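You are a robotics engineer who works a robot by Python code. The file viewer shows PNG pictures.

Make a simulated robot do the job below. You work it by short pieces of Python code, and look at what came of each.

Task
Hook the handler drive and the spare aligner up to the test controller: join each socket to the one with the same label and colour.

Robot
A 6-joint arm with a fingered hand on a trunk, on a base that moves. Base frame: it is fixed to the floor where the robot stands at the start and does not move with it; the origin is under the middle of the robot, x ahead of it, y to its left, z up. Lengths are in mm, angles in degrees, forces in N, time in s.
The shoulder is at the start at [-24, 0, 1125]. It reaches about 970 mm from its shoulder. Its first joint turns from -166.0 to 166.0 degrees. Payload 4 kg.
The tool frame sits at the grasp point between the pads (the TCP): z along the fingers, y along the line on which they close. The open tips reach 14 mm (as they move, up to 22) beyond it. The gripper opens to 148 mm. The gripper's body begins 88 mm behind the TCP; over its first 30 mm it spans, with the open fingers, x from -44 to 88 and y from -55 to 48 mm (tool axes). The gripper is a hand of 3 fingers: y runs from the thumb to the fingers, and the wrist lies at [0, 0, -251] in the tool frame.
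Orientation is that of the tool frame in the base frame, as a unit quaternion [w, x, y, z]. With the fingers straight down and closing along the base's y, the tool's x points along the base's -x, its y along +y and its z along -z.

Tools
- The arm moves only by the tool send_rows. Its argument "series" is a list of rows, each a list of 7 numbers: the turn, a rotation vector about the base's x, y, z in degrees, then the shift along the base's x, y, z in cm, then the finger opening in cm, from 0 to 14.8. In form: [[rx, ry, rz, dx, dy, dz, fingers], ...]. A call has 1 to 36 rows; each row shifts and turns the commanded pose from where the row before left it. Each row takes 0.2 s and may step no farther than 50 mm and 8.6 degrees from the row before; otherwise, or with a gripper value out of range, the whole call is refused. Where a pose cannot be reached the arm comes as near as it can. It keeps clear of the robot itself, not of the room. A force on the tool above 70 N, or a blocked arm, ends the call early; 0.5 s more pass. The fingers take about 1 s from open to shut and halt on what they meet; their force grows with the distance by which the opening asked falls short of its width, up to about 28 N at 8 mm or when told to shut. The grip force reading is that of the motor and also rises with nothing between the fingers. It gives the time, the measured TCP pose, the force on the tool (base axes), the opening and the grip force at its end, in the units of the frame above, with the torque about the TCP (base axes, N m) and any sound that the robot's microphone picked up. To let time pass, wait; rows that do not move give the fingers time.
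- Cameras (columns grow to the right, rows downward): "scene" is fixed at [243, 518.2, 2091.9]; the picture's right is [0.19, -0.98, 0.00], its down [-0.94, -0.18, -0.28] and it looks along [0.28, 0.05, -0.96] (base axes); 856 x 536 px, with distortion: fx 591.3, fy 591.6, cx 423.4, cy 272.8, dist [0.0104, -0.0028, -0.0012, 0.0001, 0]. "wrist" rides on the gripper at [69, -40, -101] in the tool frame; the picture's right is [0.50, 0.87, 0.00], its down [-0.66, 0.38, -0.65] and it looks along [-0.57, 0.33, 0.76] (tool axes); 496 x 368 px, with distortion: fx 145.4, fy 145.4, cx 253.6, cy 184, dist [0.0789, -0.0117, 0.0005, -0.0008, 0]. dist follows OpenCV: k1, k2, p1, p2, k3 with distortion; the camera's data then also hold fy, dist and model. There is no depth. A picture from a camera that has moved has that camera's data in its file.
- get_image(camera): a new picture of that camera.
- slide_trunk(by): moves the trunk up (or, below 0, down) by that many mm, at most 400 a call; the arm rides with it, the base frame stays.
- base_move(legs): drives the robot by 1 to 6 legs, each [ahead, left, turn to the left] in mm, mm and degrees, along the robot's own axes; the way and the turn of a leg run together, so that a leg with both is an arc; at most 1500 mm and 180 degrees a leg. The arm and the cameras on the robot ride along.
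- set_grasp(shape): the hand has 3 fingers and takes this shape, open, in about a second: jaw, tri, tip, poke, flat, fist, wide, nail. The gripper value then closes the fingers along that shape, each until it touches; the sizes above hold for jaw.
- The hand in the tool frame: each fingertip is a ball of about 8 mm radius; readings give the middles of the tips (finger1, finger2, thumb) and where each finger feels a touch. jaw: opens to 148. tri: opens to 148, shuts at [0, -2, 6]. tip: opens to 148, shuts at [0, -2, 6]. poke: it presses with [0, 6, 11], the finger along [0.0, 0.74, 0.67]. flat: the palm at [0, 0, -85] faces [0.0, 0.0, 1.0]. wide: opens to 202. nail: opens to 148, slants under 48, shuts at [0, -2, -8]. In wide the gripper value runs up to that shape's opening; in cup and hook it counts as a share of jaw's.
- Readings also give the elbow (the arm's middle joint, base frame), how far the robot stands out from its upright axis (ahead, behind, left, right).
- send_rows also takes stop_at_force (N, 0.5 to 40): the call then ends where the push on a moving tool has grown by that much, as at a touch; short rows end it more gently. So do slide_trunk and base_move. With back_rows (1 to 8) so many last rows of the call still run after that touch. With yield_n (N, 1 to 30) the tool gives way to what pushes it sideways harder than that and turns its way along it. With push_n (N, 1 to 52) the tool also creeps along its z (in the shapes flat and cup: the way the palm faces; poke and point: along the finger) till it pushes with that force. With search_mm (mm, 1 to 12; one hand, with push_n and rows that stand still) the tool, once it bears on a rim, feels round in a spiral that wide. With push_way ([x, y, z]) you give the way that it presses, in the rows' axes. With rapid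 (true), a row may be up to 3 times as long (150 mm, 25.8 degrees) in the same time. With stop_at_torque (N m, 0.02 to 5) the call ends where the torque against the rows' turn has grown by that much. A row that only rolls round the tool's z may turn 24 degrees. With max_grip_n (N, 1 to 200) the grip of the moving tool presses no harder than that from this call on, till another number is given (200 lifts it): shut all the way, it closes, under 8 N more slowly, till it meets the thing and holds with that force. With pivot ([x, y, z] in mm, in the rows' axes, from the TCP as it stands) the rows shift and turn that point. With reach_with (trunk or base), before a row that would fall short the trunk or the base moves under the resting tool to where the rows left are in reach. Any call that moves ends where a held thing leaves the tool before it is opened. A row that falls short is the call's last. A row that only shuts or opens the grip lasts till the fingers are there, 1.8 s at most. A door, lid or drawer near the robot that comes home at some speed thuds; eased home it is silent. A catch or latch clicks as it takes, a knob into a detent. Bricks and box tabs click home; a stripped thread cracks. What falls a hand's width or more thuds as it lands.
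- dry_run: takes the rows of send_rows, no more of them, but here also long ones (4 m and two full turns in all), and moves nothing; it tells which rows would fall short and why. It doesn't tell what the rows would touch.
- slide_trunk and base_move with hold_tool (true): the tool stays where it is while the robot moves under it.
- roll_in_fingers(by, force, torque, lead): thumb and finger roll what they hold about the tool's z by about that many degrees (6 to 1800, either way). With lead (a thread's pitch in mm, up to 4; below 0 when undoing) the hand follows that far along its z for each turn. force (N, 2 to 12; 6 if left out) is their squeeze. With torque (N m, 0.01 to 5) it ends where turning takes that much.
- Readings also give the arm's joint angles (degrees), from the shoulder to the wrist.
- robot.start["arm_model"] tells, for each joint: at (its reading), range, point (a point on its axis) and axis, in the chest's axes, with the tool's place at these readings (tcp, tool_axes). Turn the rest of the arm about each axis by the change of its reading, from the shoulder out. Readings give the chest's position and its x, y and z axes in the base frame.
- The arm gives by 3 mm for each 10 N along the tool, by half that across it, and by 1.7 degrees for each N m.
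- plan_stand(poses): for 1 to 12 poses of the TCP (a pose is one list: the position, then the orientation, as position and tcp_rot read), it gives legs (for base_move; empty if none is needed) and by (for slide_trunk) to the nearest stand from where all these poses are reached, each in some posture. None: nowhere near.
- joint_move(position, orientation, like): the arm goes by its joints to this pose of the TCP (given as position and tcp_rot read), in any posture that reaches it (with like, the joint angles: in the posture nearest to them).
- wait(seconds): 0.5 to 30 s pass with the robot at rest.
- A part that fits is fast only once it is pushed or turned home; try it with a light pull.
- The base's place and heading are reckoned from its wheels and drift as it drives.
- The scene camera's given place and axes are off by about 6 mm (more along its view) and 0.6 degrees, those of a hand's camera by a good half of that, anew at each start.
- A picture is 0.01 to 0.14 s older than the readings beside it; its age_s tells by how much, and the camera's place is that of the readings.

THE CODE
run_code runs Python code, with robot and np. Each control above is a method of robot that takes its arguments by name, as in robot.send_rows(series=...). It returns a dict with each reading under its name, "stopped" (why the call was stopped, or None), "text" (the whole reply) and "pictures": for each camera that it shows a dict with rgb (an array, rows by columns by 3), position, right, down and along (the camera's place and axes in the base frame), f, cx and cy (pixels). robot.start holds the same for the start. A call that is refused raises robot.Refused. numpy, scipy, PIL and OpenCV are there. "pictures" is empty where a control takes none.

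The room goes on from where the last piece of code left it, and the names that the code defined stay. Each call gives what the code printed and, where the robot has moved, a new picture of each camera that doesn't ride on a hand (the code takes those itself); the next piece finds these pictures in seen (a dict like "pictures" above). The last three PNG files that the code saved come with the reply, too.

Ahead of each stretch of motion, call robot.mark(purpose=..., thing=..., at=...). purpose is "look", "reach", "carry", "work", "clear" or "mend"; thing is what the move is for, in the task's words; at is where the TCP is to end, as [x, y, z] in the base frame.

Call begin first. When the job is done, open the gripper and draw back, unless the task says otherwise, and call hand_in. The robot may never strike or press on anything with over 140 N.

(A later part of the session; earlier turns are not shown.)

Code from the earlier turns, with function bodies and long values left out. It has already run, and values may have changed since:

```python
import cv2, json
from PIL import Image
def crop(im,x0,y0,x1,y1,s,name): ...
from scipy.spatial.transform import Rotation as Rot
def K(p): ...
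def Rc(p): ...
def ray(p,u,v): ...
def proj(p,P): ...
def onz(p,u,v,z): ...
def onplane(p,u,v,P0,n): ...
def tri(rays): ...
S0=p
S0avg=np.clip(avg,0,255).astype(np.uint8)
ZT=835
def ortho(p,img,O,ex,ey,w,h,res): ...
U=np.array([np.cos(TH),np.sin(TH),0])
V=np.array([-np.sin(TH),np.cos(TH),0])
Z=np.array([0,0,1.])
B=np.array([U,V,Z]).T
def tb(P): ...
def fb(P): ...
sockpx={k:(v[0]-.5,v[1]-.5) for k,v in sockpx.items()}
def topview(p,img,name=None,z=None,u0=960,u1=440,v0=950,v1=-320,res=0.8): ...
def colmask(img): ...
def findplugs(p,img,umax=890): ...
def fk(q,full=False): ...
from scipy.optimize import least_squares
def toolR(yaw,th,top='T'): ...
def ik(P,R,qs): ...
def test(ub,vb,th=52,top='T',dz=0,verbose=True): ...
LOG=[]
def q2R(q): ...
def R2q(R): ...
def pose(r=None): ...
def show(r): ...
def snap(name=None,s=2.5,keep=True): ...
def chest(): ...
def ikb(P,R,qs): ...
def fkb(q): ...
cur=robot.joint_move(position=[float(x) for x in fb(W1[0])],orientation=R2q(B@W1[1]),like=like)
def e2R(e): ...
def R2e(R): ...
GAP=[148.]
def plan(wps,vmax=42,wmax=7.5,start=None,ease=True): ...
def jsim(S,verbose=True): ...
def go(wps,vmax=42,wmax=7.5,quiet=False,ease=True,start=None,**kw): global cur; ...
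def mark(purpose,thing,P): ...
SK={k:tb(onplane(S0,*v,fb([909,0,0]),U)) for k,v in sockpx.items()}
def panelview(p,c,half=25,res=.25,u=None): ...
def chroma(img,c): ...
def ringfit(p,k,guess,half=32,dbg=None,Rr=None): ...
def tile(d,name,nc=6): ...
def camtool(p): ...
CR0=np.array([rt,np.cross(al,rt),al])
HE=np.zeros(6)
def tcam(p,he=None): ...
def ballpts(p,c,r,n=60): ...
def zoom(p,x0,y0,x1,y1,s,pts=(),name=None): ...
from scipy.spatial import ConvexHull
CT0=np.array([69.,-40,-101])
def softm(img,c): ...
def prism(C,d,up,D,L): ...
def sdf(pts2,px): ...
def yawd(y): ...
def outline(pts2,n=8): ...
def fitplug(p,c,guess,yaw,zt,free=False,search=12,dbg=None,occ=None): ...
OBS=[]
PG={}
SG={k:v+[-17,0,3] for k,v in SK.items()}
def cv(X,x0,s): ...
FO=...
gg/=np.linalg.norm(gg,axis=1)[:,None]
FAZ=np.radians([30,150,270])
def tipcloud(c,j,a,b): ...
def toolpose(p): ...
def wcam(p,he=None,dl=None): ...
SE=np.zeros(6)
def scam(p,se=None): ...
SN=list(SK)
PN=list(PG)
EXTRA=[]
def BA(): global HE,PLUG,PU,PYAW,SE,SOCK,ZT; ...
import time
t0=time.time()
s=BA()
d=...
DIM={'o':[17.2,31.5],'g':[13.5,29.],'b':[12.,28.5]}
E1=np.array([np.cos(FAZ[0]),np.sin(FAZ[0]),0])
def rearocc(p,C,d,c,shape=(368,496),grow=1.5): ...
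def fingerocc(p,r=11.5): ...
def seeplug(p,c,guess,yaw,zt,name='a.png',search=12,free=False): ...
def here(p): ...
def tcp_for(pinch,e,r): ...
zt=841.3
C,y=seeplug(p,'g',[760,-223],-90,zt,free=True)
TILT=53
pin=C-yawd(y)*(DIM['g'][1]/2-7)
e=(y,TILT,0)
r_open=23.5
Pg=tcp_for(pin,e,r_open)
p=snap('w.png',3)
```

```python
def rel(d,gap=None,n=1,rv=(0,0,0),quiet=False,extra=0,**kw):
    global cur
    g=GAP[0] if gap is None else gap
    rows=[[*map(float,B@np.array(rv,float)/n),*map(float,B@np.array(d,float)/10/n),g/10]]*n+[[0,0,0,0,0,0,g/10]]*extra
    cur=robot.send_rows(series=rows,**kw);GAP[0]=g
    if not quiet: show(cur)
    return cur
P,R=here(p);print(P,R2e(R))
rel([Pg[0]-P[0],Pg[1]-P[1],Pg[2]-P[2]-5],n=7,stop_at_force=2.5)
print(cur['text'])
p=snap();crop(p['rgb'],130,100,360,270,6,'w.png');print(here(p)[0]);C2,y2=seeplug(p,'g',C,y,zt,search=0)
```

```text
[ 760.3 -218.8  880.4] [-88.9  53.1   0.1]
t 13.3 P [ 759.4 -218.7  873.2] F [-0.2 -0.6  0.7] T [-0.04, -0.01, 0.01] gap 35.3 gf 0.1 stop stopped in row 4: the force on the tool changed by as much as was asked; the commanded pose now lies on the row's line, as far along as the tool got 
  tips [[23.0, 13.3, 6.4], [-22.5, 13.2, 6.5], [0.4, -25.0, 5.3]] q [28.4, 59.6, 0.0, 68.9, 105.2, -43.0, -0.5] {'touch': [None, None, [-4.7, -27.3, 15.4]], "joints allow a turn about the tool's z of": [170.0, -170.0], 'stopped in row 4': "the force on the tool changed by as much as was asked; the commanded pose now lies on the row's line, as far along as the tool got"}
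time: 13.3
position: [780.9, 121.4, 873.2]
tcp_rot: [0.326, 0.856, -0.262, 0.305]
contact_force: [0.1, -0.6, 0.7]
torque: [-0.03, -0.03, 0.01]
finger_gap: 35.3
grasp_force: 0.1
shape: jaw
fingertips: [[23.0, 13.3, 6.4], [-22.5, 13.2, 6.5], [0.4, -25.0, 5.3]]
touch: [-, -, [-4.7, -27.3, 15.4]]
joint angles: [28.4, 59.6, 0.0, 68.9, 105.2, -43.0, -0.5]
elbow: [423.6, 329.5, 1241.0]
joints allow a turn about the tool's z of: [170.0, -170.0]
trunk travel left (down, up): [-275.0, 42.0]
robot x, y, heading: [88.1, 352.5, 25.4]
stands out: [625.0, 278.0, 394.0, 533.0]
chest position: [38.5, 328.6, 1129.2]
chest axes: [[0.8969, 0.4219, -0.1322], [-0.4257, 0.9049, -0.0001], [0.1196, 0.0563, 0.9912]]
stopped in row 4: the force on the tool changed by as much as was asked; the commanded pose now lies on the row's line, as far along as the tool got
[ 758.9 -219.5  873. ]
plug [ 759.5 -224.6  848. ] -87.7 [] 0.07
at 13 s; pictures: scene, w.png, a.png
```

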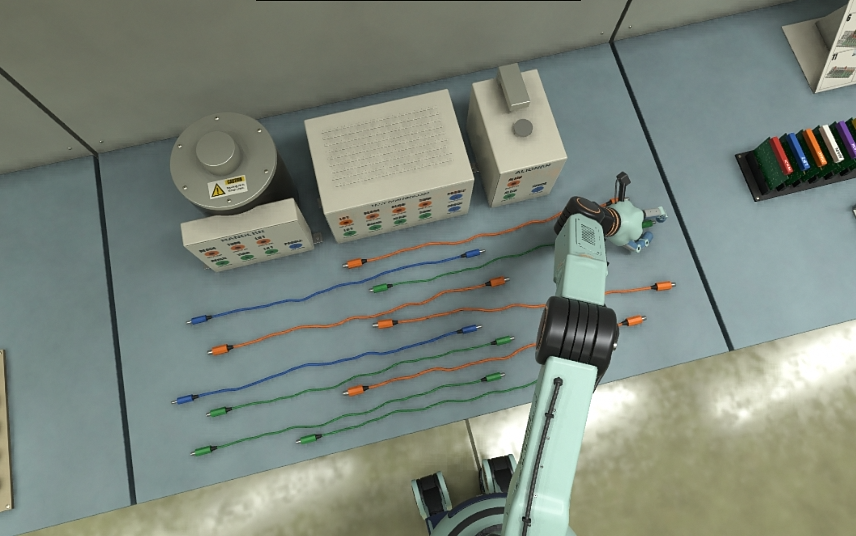

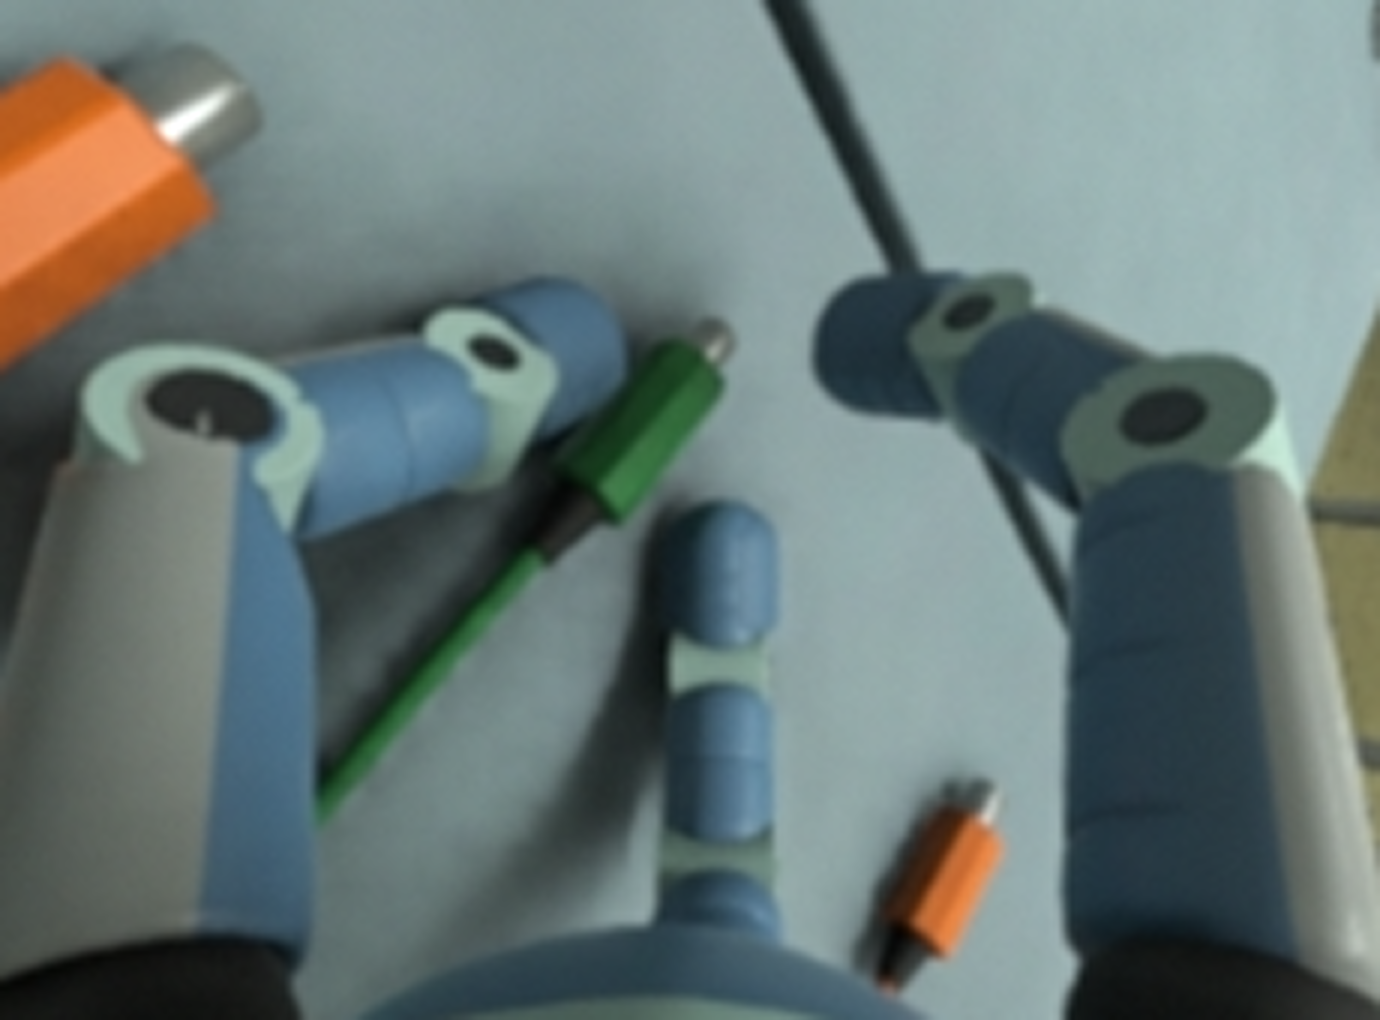

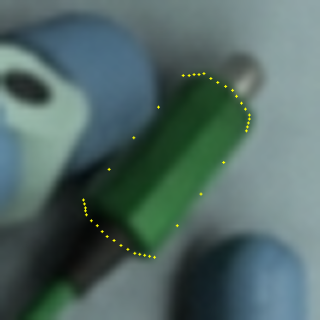

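```python
sp=seen['scene'];sc=scam(sp)
P,R=here(p)
tips=[P+R@np.array(t) for t in cur['fingertips']];print(tips)
pts=np.vstack([ballpts(sc,fb(t),10,30) for t in tips]+[outline(proj(sc,fb(prism(PLUG['3R'],yawd(-90),Z,13.5,29))),3)])
zoom(sc,610,175,690,265,12,pts,'a.png');zoom(sc,610,175,690,265,12,[],'b.png')
for i in (4,5,6):
  for z_ in (841.3,849):
    w=wcam(LOG[i]);fo=fingerocc(LOG[i]);out=[]
    for k in['1R','3R','5R']:
        c,C0,yw=PG[k];g=PLUG[k][:2]+[-5.5,3.5]+(z_-841.3)/130*(tb(w['position'])[:2]-PLUG[k][:2])
        Cw,y2,dm,rms=fitplug(w,c,g,yw,z_,free=True,occ=fo|rearocc(w,np.r_[g,z_+7],yawd(yw),c),search=0);out+=[k,(Cw-PLUG[k])[:2],dm]
    print(i,z_,*out)
```

```text
[array([ 759.3, -240.6,  890.4]), array([ 736.2, -217.4,  858.8]), array([ 780.7, -216. ,  860.2])]
4 841.3 1R [-5.7  3.9] [17.6 30.3] 3R [-6.1  2.2] [12.8 28.5] 5R [-6.4  3.4] [16.2 30.9]
4 849 1R [-5.4  5.2] [16.6 29.1] 3R [-1.8  5.6] [12.  26.8] 5R [6.6 7.9] [15.2 32.4]
5 841.3 1R [-5.3  4. ] [17.5 30.9] 3R [-5.6  1.7] [13.4 28.3] 5R [-6.7  2.9] [16.3 31.2]
5 849 1R [-5.5  5.2] [16.4 29.1] 3R [-1.1  7.4] [13.5 29.6] 5R [  32.6 -152.9] [   9.5 -281.3]
6 841.3 1R [-6.   3.2] [17.5 31. ] 3R [-6.3  0.9] [12.9 28.9] 5R [-7.7  0.8] [16.3 29.2]
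6 849 1R [-6.2  4.6] [16.3 29.3] 3R [-2.1  5.2] [12.1 27.5] 5R [6.3 4.4] [15.2 27.7]
at 13 s; pictures: a.png, b.png
```

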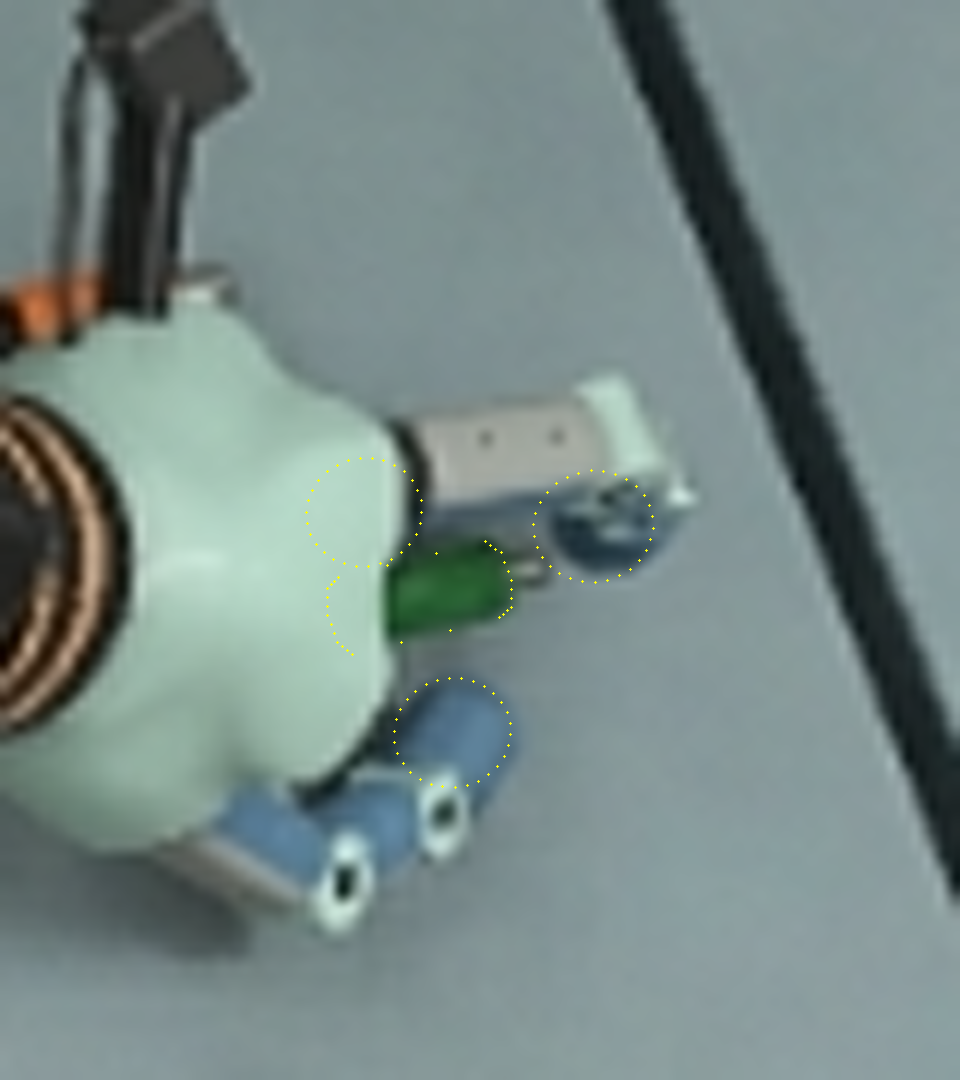

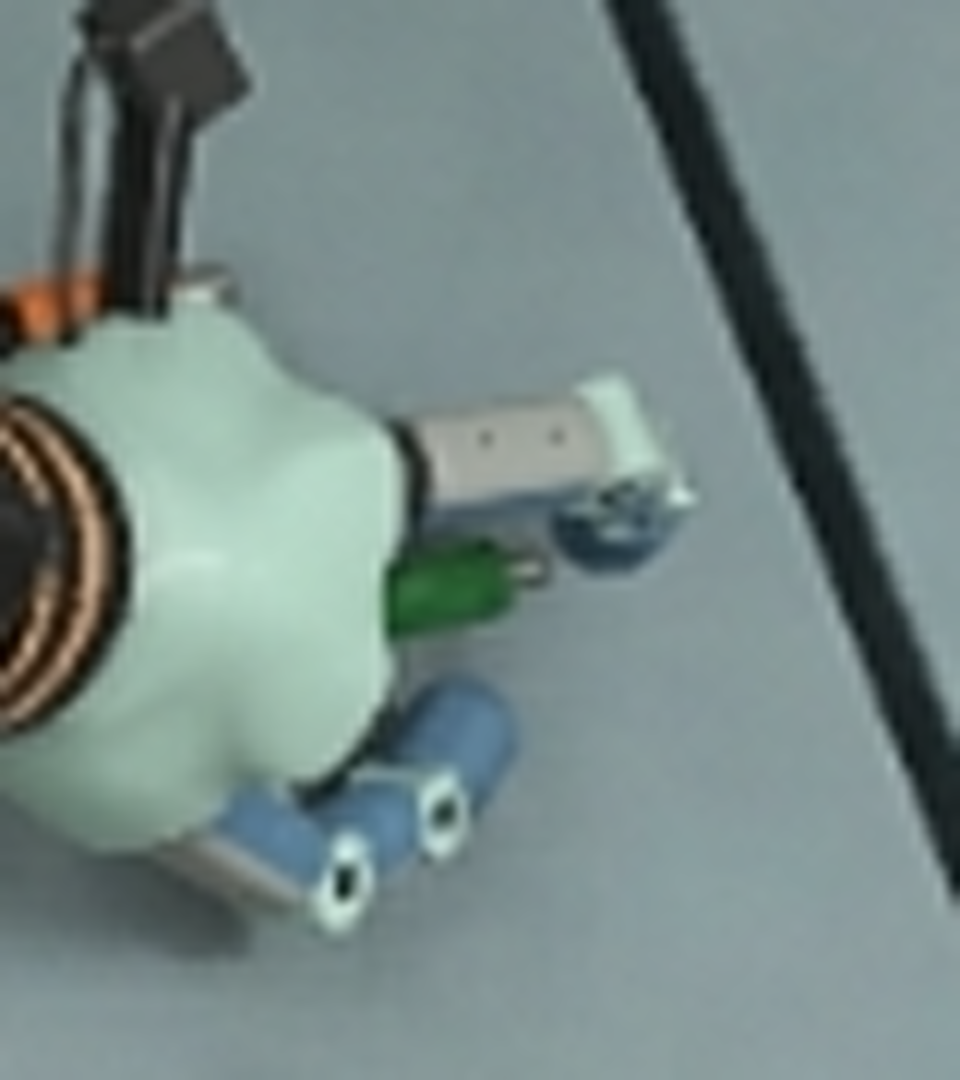

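```python
out=[]
for z_ in (841,849):
    a=topview(wcam(LOG[6]),LOG[6]['rgb'],None,z=z_,u0=950,u1=400,v0=-100,v1=-600,res=.7)
    b=topview(scam(S0),S0avg,None,z=z_,u0=950,u1=400,v0=-100,v1=-600,res=.7)
    out.append((a*.5+b*.5).astype(np.uint8))
Image.fromarray(np.hstack(out)).save('a.png')
out=[]
for z_ in (841,849):
    a=topview(wcam(LOG[0]),LOG[0]['rgb'],None,z=z_,u0=950,u1=400,v0=1000,v1=-200,res=.8)
    b=topview(scam(S0),S0avg,None,z=z_,u0=950,u1=400,v0=1000,v1=-200,res=.8)
    out.append((a*.5+b*.5).astype(np.uint8))
Image.fromarray(np.vstack(out)).save('b.png')
```

```text
at 13 s; pictures: a.png, b.png
```

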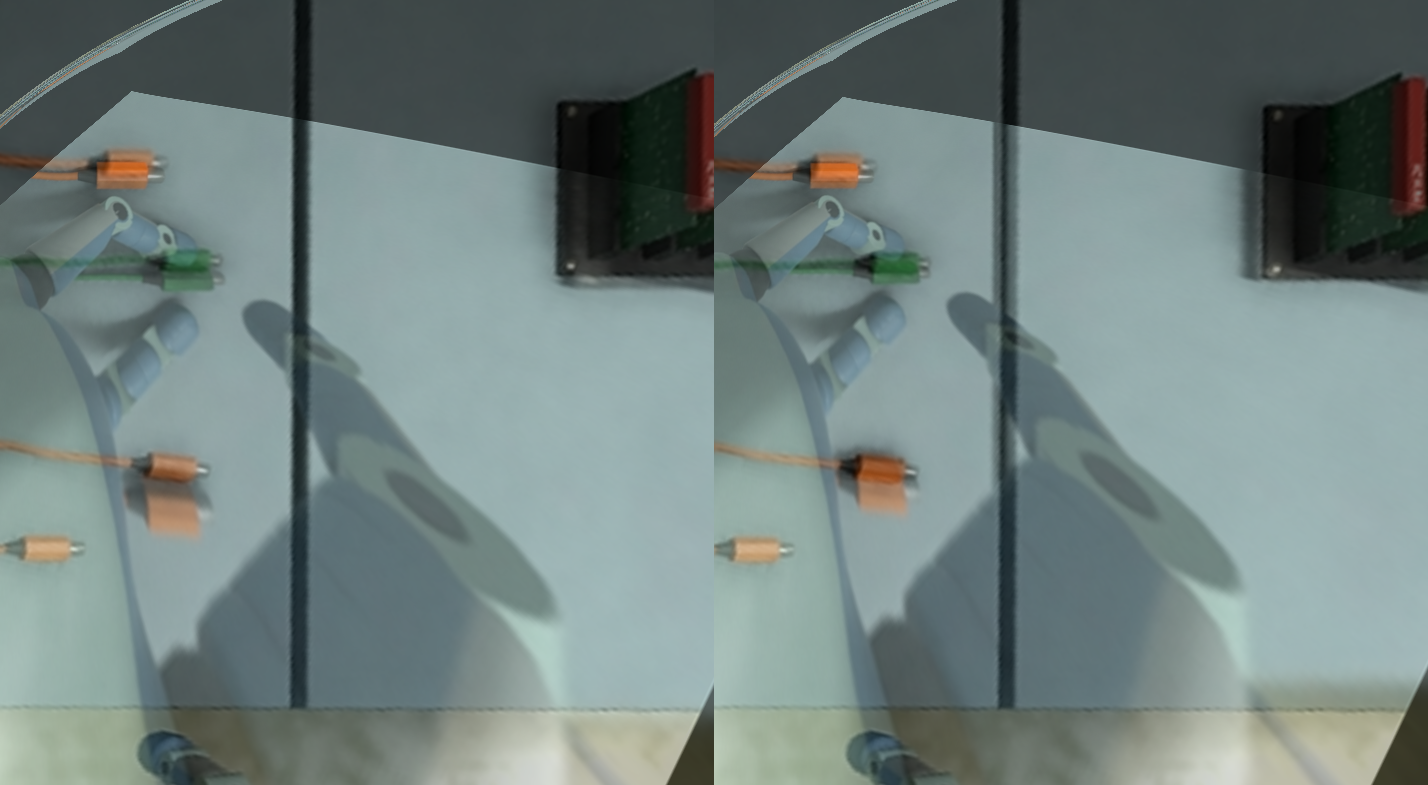

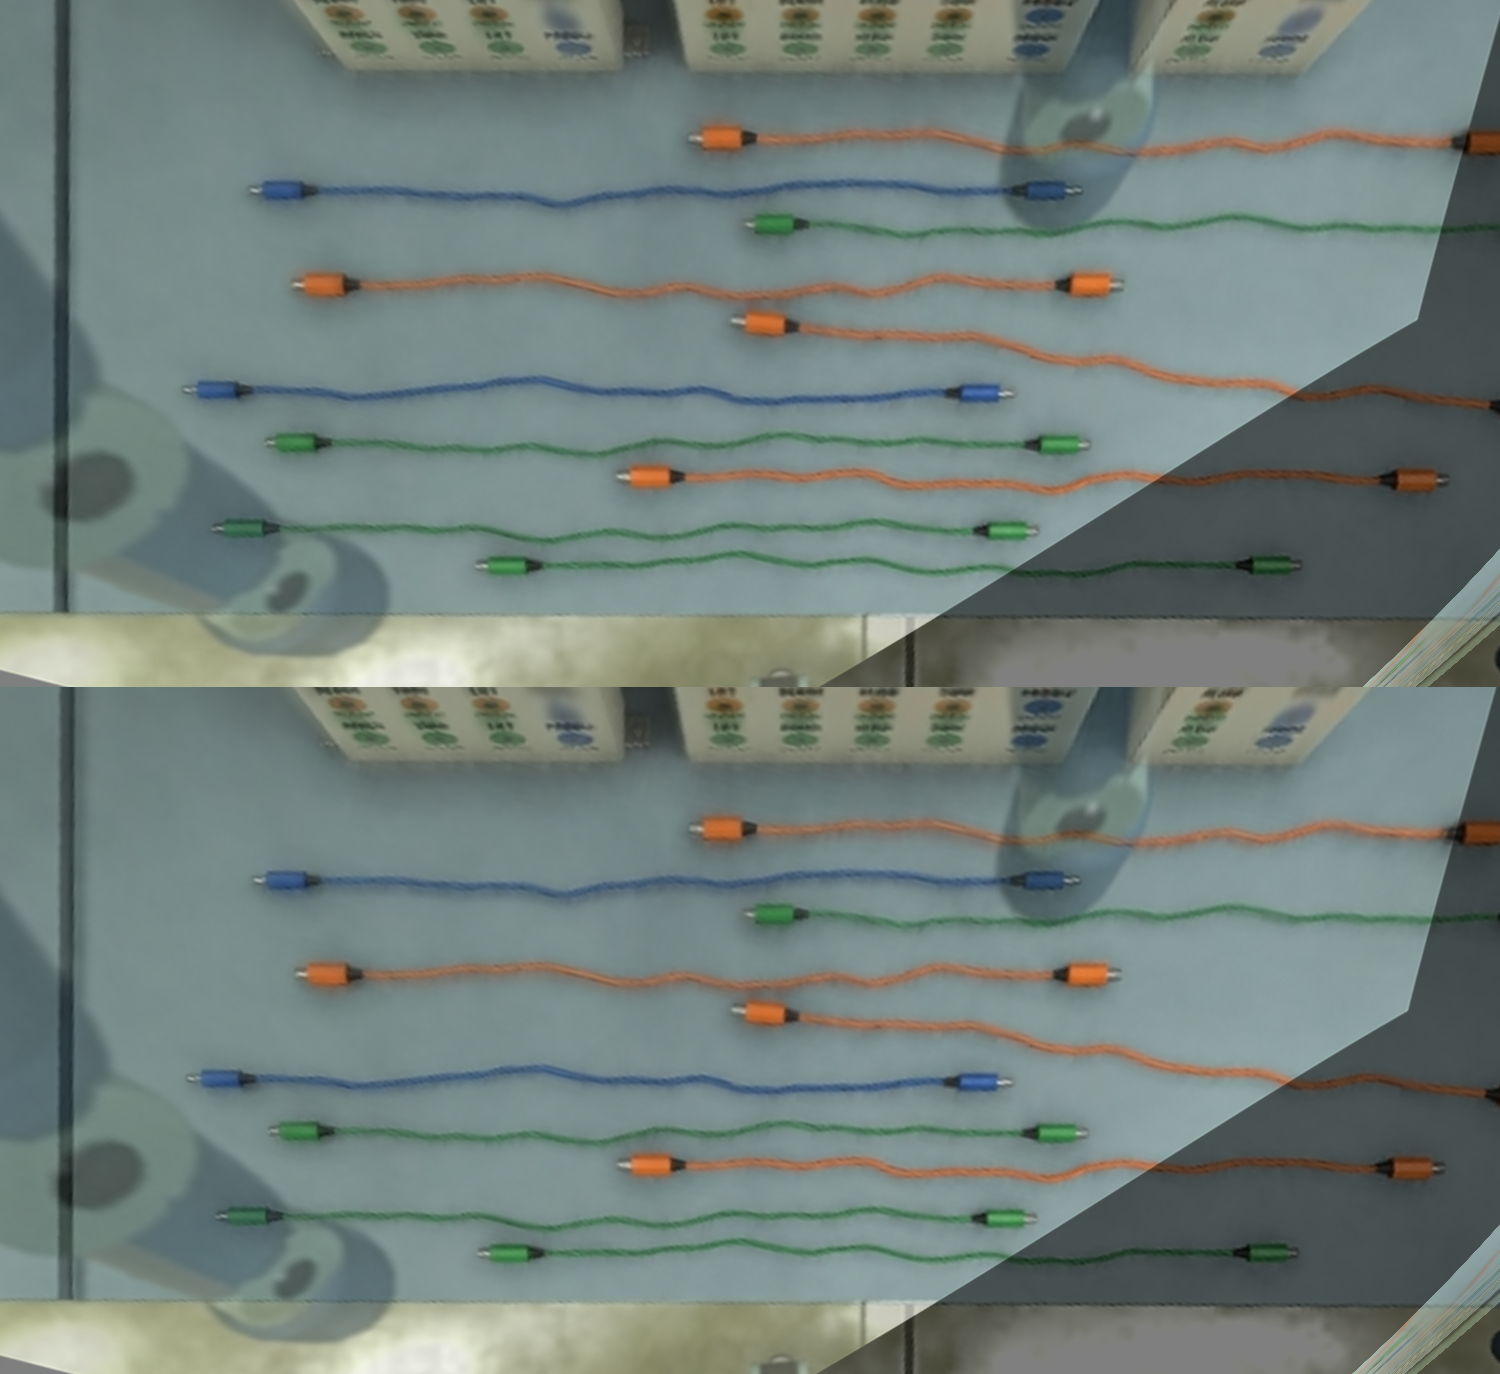

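```python
OBS=[o for o in OBS if o[0]!=3 and not(o[0] in(1,2) and o[1] in('1R','3R'))]
for i in (4,6):
    w=wcam(LOG[i]);fo=fingerocc(LOG[i])
    for k in['1R','3R','5R']:
        c,C0,yw=PG[k];g=PLUG[k][:2]+[-5.5,3.5]
        Cw,y2,dm,rms=fitplug(w,c,g,yw,841.3,occ=fo|rearocc(w,np.r_[g,848],yawd(yw),c),search=0);OBS.append((i,k,proj(w,fb(Cw))[0],1/.6))
def BA(zfix=None,fs=1e-4,ps=.7,rs=.08,hs=2.5,commit=False):
    global HE,SE,SOCK,ZT,PLUG,PU,PYAW
    views=sorted({o[0] for o in OBS if o[0]!='S'})
    x0=np.r_[HE,SE,9,0,842,892,0,0,0,np.array([SOCK[k][1:] for k in SN]).ravel(),np.array([PLUG[k][:2] for k in PN]).ravel(),np.zeros(6*len(views))]
    LO=[k for k in SN if SK[k][2]<920];HI=[k for k in SN if SK[k][2]>920]
    def unpack(x):
        S={k:np.array([x[15]+{'C':0,'H':x[17],'A':x[18]}[k[0]]-np.tan(np.radians(x[16]))*(a[0]-300),a[0],a[1]]) for k,a in zip(SN,x[19:59].reshape(-1,2))}
        P={k:np.array([a[0],a[1],x[14]+DIM[PG[k][0]][0]/2]) for k,a in zip(PN,x[59:99].reshape(-1,2))}
        return S,P
    def fz(c,x): c['f']*=1+x[13]/100;c['fy']*=1+x[13]/100;return c
    def f(x):
        S,P=unpack(x);pts={**S,**P};dl=x[99:].reshape(-1,6);out=[]
        for v in ['S']+views:
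            cam=scam(S0,x[6:12]) if v=='S' else fz(wcam(LOG[v],x[:6],dl[views.index(v)]),x)
            o=[a for a in OBS if a[0]==v]
            out.append(((proj(cam,fb([pts[a[1]] for a in o]))-np.array([a[2] for a in o]))*np.array([a[3] for a in o])[:,None]).ravel())
        cache={}
        for i,j,dr,val in FO:
            if (i,j) not in cache: cache[i,j]=ballpts(fz(tcam(LOG[i],x[:6]),x),LOG[i]['state']['fingertips'][j],x[12],48)
            q=cache[i,j];out.append([({'l':q[:,0].min(),'r':q[:,0].max(),'t':q[:,1].min()}[dr]-val)/1.3])
        out+=[x[:3]/hs,x[3:6]/.3,x[6:9]/12,x[9:12]/.8,(dl/[ps,ps,ps,rs,rs,rs]).ravel(),x[17:19]/.5,[x[13]/fs]]
        if zfix: out.append([(x[14]-zfix)/.3])
        lo=np.array([S[k][2] for k in LO]);hi=np.array([S[k][2] for k in HI])
        out+=[(lo-lo.mean())/.15,(hi-hi.mean())/.15]
        out.append([(S[k][1]-S[k[:-1]+'o'][1])/.15 for k in SN if k[-1]=='g']+[(S['C_X_b'][1]-S['C_PADDLE_b'][1])/.15])
        return np.concatenate(out)
    s=least_squares(f,x0,max_nfev=12,x_scale='jac');x=s.x
    if commit: HE=x[:6];SE=x[6:12];ZT=x[14];SOCK,PLUG=unpack(x);PYAW=x[16]
    print('cost',round(s.cost,1),'HE',x[:6].round(2).tolist(),'SE',x[6:12].round(2).tolist(),'tip,f%',x[12:14],'ZT,PU,yaw',x[14:17].round(2).tolist(),'lo,hi',x[20].round(1),x[26].round(1),'\n   ',x[99:].reshape(-1,6).round(1).tolist())
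    return s
BA();BA(zfix=849.5);BA(fs=5);BA(zfix=849.5,fs=5);BA(zfix=849.5,hs=10);BA(zfix=849.5,ps=4,rs=.5);BA(ps=4,rs=.5)
```

```text
cost 26.0 HE [0.33, 3.99, -3.64, 0.09, 0.14, 0.04] SE [-0.55, -4.79, -9.87, -0.07, 0.6, -0.1] tip,f% [ 9.2 -0. ] ZT,PU,yaw [848.23, 884.71, -0.08] lo,hi 962.1 897.0 
    [[-0.0, -0.4, 0.0, -0.0, -0.0, -0.1], [0.3, 0.1, 0.2, -0.0, -0.0, -0.0], [-0.7, 0.5, -0.5, -0.0, 0.0, 0.0], [0.2, -0.4, 0.2, -0.0, 0.0, 0.0], [0.3, 0.3, 0.1, -0.0, 0.0, -0.0]]
cost 26.5 HE [0.4, 4.03, -4.16, 0.12, 0.16, -0.01] SE [-0.55, -4.48, -10.49, -0.11, 0.6, -0.03] tip,f% [ 9.2 -0. ] ZT,PU,yaw [849.42, 884.18, 0.01] lo,hi 962.5 897.4 
    [[-0.0, -0.5, 0.0, -0.0, -0.0, -0.1], [0.3, 0.1, 0.2, -0.0, -0.0, -0.0], [-0.6, 0.5, -0.4, -0.0, 0.0, 0.0], [0.0, -0.4, 0.3, -0.0, 0.0, 0.0], [0.3, 0.3, 0.3, -0.0, 0.0, -0.0]]
cost 26.0 HE [0.32, 4.0, -3.62, 0.08, 0.13, 0.04] SE [-0.56, -4.87, -9.82, -0.07, 0.6, -0.09] tip,f% [ 9.2 -0. ] ZT,PU,yaw [848.24, 884.71, -0.08] lo,hi 962.1 897.0 
    [[-0.0, -0.4, 0.0, -0.0, -0.0, -0.1], [0.3, 0.1, 0.2, -0.0, -0.0, -0.0], [-0.7, 0.5, -0.5, -0.0, 0.0, 0.0], [0.2, -0.4, 0.2, -0.0, 0.0, 0.0], [0.3, 0.3, 0.1, -0.0, 0.0, -0.0]]
cost 26.5 HE [0.33, 4.06, -4.0, 0.11, 0.15, -0.01] SE [-0.6, -5.01, -10.15, -0.09, 0.6, -0.02] tip,f% [ 9.2 -0.1] ZT,PU,yaw [849.42, 884.19, 0.01] lo,hi 962.5 897.4 
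    [[-0.0, -0.5, 0.0, -0.0, -0.0, -0.1], [0.3, 0.1, 0.2, -0.0, -0.0, -0.0], [-0.6, 0.5, -0.4, -0.0, 0.0, 0.0], [0.0, -0.4, 0.3, -0.0, 0.0, 0.0], [0.3, 0.3, 0.3, -0.0, 0.0, -0.0]]
cost 23.8 HE [0.36, 4.17, -4.56, 0.15, 0.19, -0.01] SE [-0.43, -4.99, -10.32, -0.09, 0.62, -0.01] tip,f% [9.1 0. ] ZT,PU,yaw [849.45, 883.88, 0.01] lo,hi 962.8 897.7 
    [[-0.0, -0.4, -0.0, -0.0, 0.0, -0.1], [0.3, 0.1, 0.2, -0.0, -0.0, -0.0], [-0.6, 0.5, -0.4, -0.0, 0.0, 0.0], [0.0, -0.4, 0.3, -0.0, 0.0, 0.0], [0.3, 0.3, 0.3, -0.0, 0.0, -0.0]]
cost 20.5 HE [0.12, 3.94, -2.64, -0.06, 0.07, -0.02] SE [-1.06, -1.45, -9.9, -0.22, 0.55, -0.17] tip,f% [9.3 0. ] ZT,PU,yaw [849.48, 885.56, -0.09] lo,hi 961.3 896.1 
    [[-0.3, -1.2, 1.2, -0.1, -0.1, -0.2], [0.3, 0.5, -0.1, -0.1, -0.0, -0.1], [-1.7, 0.7, 0.1, -0.0, 0.0, 0.1], [0.9, -0.4, 1.7, -0.1, 0.2, 0.1], [0.9, 0.6, 1.8, -0.0, 0.1, -0.0]]
cost 20.2 HE [0.09, 3.96, -2.42, -0.06, 0.07, -0.01] SE [-1.58, -1.19, -8.9, -0.21, 0.56, -0.19] tip,f% [9.4 0. ] ZT,PU,yaw [847.54, 885.83, -0.12] lo,hi 960.5 895.3 
    [[-0.6, -0.9, 0.8, -0.1, -0.1, -0.3], [-0.1, 0.7, -0.5, -0.1, -0.0, -0.1], [-2.0, 0.7, -0.3, -0.0, 0.0, 0.1], [1.4, -0.7, 0.5, -0.1, 0.1, 0.1], [1.4, 0.3, 0.5, -0.0, 0.1, -0.0]]
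at 13 s; pictures: none, as the robot has not moved
```

```python
BA(zfix=849.3,commit=True)
for k in SN: print(k,SOCK[k])
zt=ZT
C,y=seeplug(p,'g',[763,-221],-88,zt,search=3,free=True)
w=wcam(p);print(fitplug(w,'o',PLUG['1R'],-88,zt,free=True,occ=fingerocc(p)|rearocc(w,PLUG['1R'],yawd(-88),'o'),search=0))
w=wcam(LOG[1]);print(fitplug(w,'b',PLUG['2R'],-88,zt,free=True,occ=rearocc(w,PLUG['2R'],yawd(-88),'b'),search=0))
P,R=here(p);print(P,[P+R@np.array(t) for t in cur['fingertips']])
out=[]
for i,k in((6,'1R'),(6,'3R'),(1,'2R')):
    w=wcam(LOG[i]);c0=PLUG[k];o=ortho(w,LOG[i]['rgb'],fb([c0[0]+20,c0[1]+35,c0[2]]),-V,-U,700,400,.1)
    for x in range(0,700,50): cv2.line(o,(x,0),(x,12),(255,255,0))
    out.append(o)
Image.fromarray(np.vstack(out)).save('b.png')
```

```text
cost 26.4 HE [0.39, 4.02, -4.07, 0.12, 0.15, -0.01] SE [-0.55, -4.53, -10.39, -0.1, 0.6, -0.04] tip,f% [ 9.2 -0. ] ZT,PU,yaw [849.23, 884.26, -0.01] lo,hi 962.5 897.4 
    [[-0.0, -0.5, 0.0, -0.0, -0.0, -0.1], [0.3, 0.1, 0.2, -0.0, -0.0, -0.0], [-0.6, 0.5, -0.4, -0.0, 0.0, 0.0], [0.0, -0.4, 0.3, -0.0, 0.0, 0.0], [0.3, 0.3, 0.3, -0.0, 0.0, -0.0]]
H_REACH_o [884.3 685.7 962.5]
H_TURN_o [884.3 633.8 962.5]
H_LIFT_o [884.3 582.2 962.5]
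H_REACH_g [884.3 685.7 897.4]
H_TURN_g [884.3 633.8 897.4]
H_LIFT_g [884.3 582.2 897.4]
H_PADDLE_b [884.3 530.8 897.4]
C_LIFT_o [884.3 413.9 962.5]
C_REACH_o [884.3 359.3 962.5]
C_ALIGN_o [884.3 304.6 962.5]
C_TURN_o [884.3 249.7 962.5]
C_PADDLE_b [884.2 184.8 962.5]
C_LIFT_g [884.3 413.9 897.4]
C_REACH_g [884.3 359.3 897.4]
C_ALIGN_g [884.3 304.6 897.4]
C_TURN_g [884.3 249.8 897.4]
C_X_b [884.2 184.8 897.4]
A_ALIGN_o [884.3  62.2 962.4]
A_ALIGN_g [884.3  62.2 897.4]
A_X_b [884.3  -1.4 897.4]
plug [ 761.5 -218.8  856. ] -87.7 [12.4 29.7] 0.055
(array([ 827. , -178. ,  857.8]), np.float64(-89.8817773403672), array([16.9, 30. ]), np.float64(0.049465152530396767))
(array([789.2, 165.3, 855.2]), np.float64(-89.55629820123234), array([11.1, 25.3]), np.float64(0.06553683834715338))
[ 758.9 -219.5  873. ] [array([ 759.3, -240.6,  890.4]), array([ 736.2, -217.4,  858.8]), array([ 780.7, -216. ,  860.2])]
at 13 s; pictures: a.png, b.png
```

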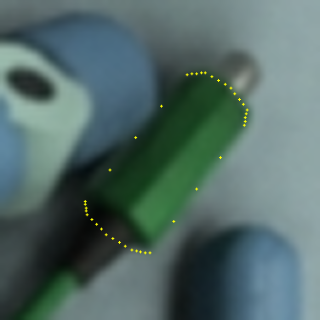

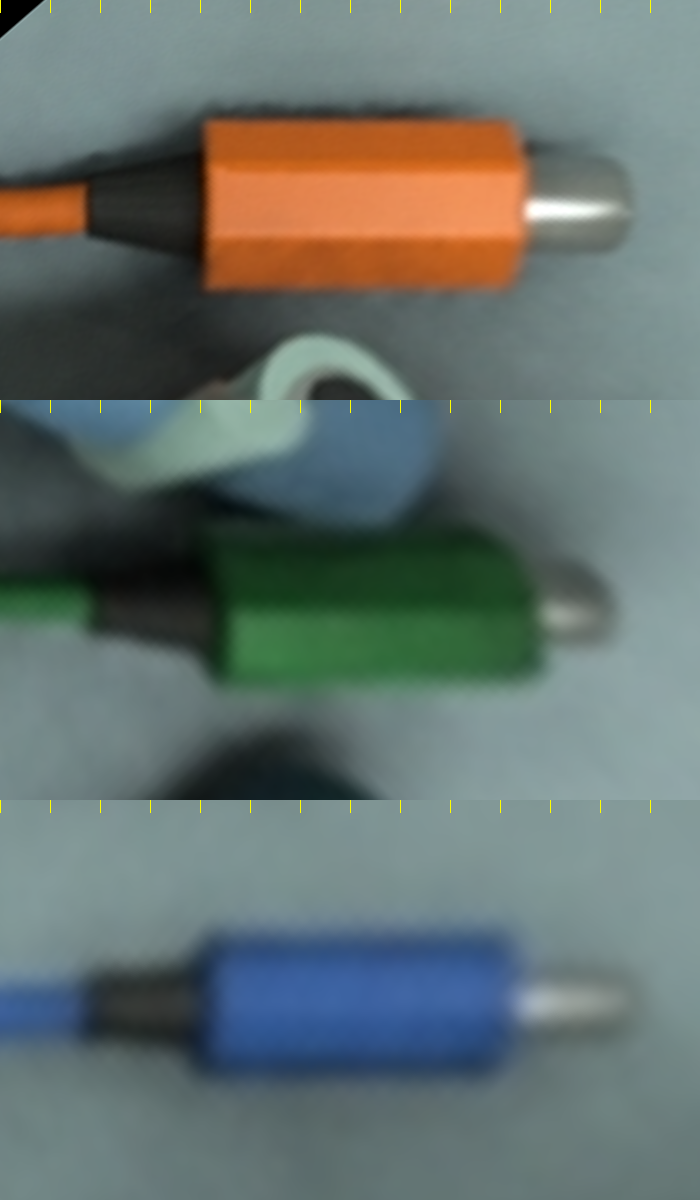

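```python
DIM={'o':[17.,30.],'g':[13.,30.],'b':[12.,30.]}
C,y=seeplug(p,'g',C,y,zt,search=0)
pin=C-yawd(y)*(15-7);pin[2]=zt+10
Pg=tcp_for(pin,(y,TILT,0),18.5);print(Pg,P)
rel([Pg[0]-P[0],Pg[1]-P[1],0.3],gap=29,n=2,quiet=True)
rel([0,0,0],n=4,push_n=3,push_way=[0,0,-1])
p=snap();crop(p['rgb'],130,100,360,270,4,'a.png')
rel([0,0,0],gap=8,n=2,max_grip_n=12)
p=snap();crop(p['rgb'],130,100,360,270,6,'w.png')
```

```text
plug [ 761.6 -218.5  855.7] -87.2 [] 0.073
[ 761.2 -211.   870.4] [ 758.9 -219.5  873. ]
t 15.2 P [ 762.3 -210.   870.4] F [ 1.3 -0.1  3.1] T [0.02, -0.08, -0.02] gap 29.1 gf 0.1 stop None 
  tips [[19.2, 11.5, 5.8], [-18.9, 11.2, 6.1], [-0.4, -21.4, 6.2]] q [27.6, 59.4, 0.0, 69.6, 104.8, -43.5, 0.7] {'mean force': [0.8, -0.07, 2.1], 'touch': [None, None, [-5.3, -24.2, 14.7]], "joints allow a turn about the tool's z of": [170.0, -170.0]}
t 16.4 P [ 761.4 -209.9  871.6] F [-0.3  0.3  0.5] T [-0.0, -0.01, 0.01] gap 18.6 gf 8.1 stop None 
  tips [[4.8, 2.9, 0.6], [-9.6, 9.5, 3.4], [0.0, -14.1, 3.6]] q [27.6, 59.4, 0.0, 69.6, 105.0, -43.5, 0.4] {'mean force': [0.21, 0.1, 0.65], 'touch': [None, [-8.4, 2.6, 3.6], [-3.4, -10.3, 6.1]], "joints allow a turn about the tool's z of": [170.0, -170.0]}
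at 16 s; pictures: scene, a.png, w.png
```

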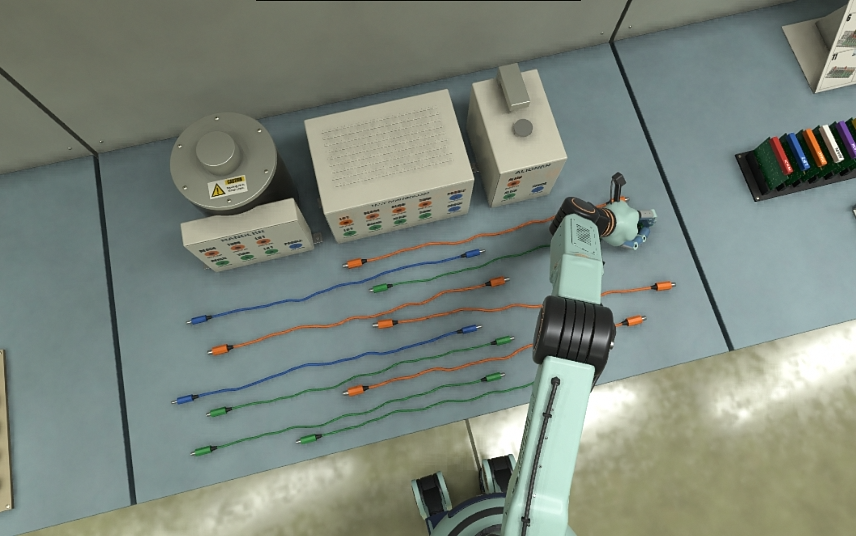

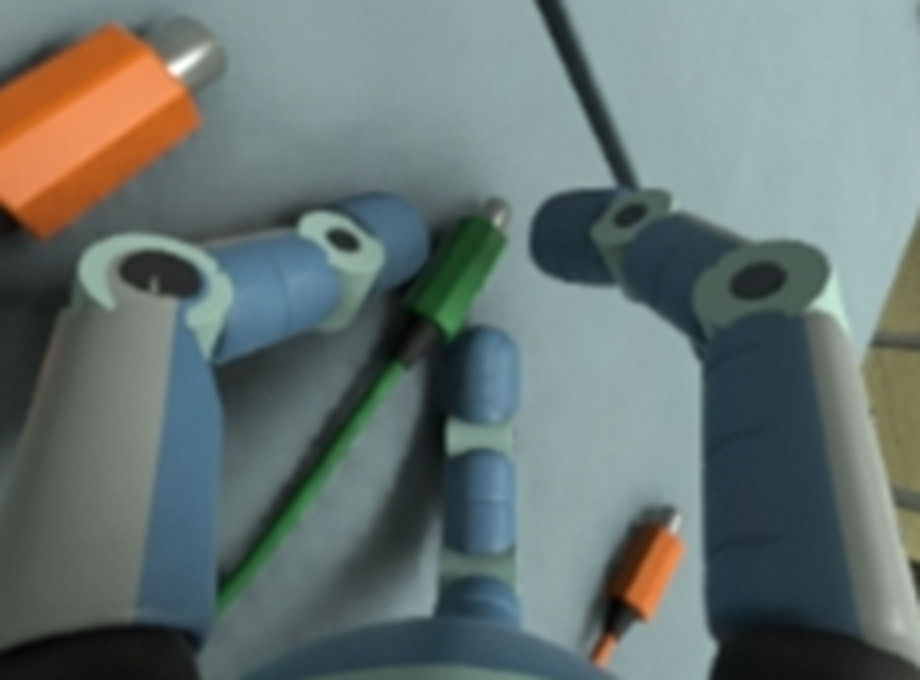

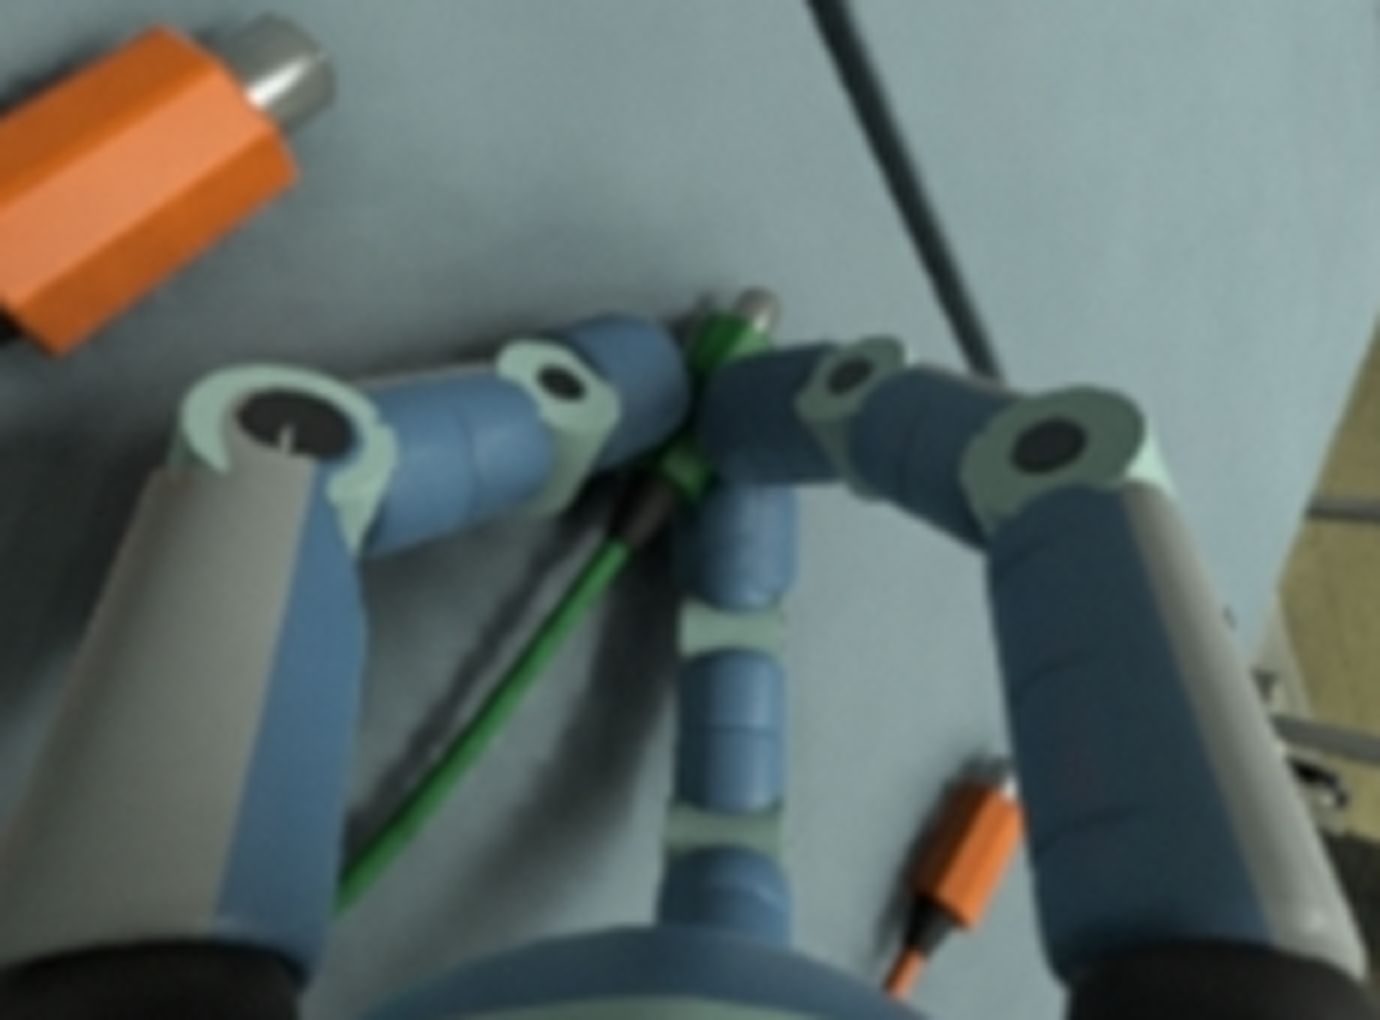

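```python
mark('carry','green lead',here(p)[0]+[0,0,30])
rel([0,0,0],gap=0,n=2,max_grip_n=20)
p=snap();crop(p['rgb'],170,110,330,240,7,'a.png')
rel([0,0,24],n=3)
p=snap();crop(p['rgb'],170,110,330,240,7,'w.png')
```

```text
t 17.1 P [ 761.4 -209.9  871.7] F [ 0.1 -0.2  0.7] T [-0.02, 0.03, -0.02] gap 15.8 gf 13.9 stop None 
  tips [[2.0, 0.1, -0.6], [-10.4, 7.5, 3.9], [-0.1, -11.4, 3.5]] q [27.6, 59.4, 0.0, 69.6, 105.0, -43.5, 0.4] {'mean force': [-0.04, -0.25, 0.08], 'touch': [[-1.2, -1.2, 6.2], [-9.2, 2.2, 7.2], [-2.5, -8.2, 5.3]], "joints allow a turn about the tool's z of": [170.0, -170.0]}
t 17.9 P [ 761.3 -208.7  893.6] F [ 0.3  0.2 -0.1] T [0.01, 0.02, 0.01] gap 15.0 gf 13.6 stop None 
  tips [[0.6, 1.1, -0.6], [-10.4, 7.5, 3.9], [-0.1, -11.4, 3.5]] q [27.7, 56.8, 0.0, 70.7, 106.3, -43.8, -1.5] {'touch': [[-1.2, -2.7, 4.6], [-9.9, 2.0, 9.2], [-3.1, -7.8, 5.2]], "joints allow a turn about the tool's z of": [170.0, -170.0]}
at 18 s; pictures: scene, a.png, w.png
```

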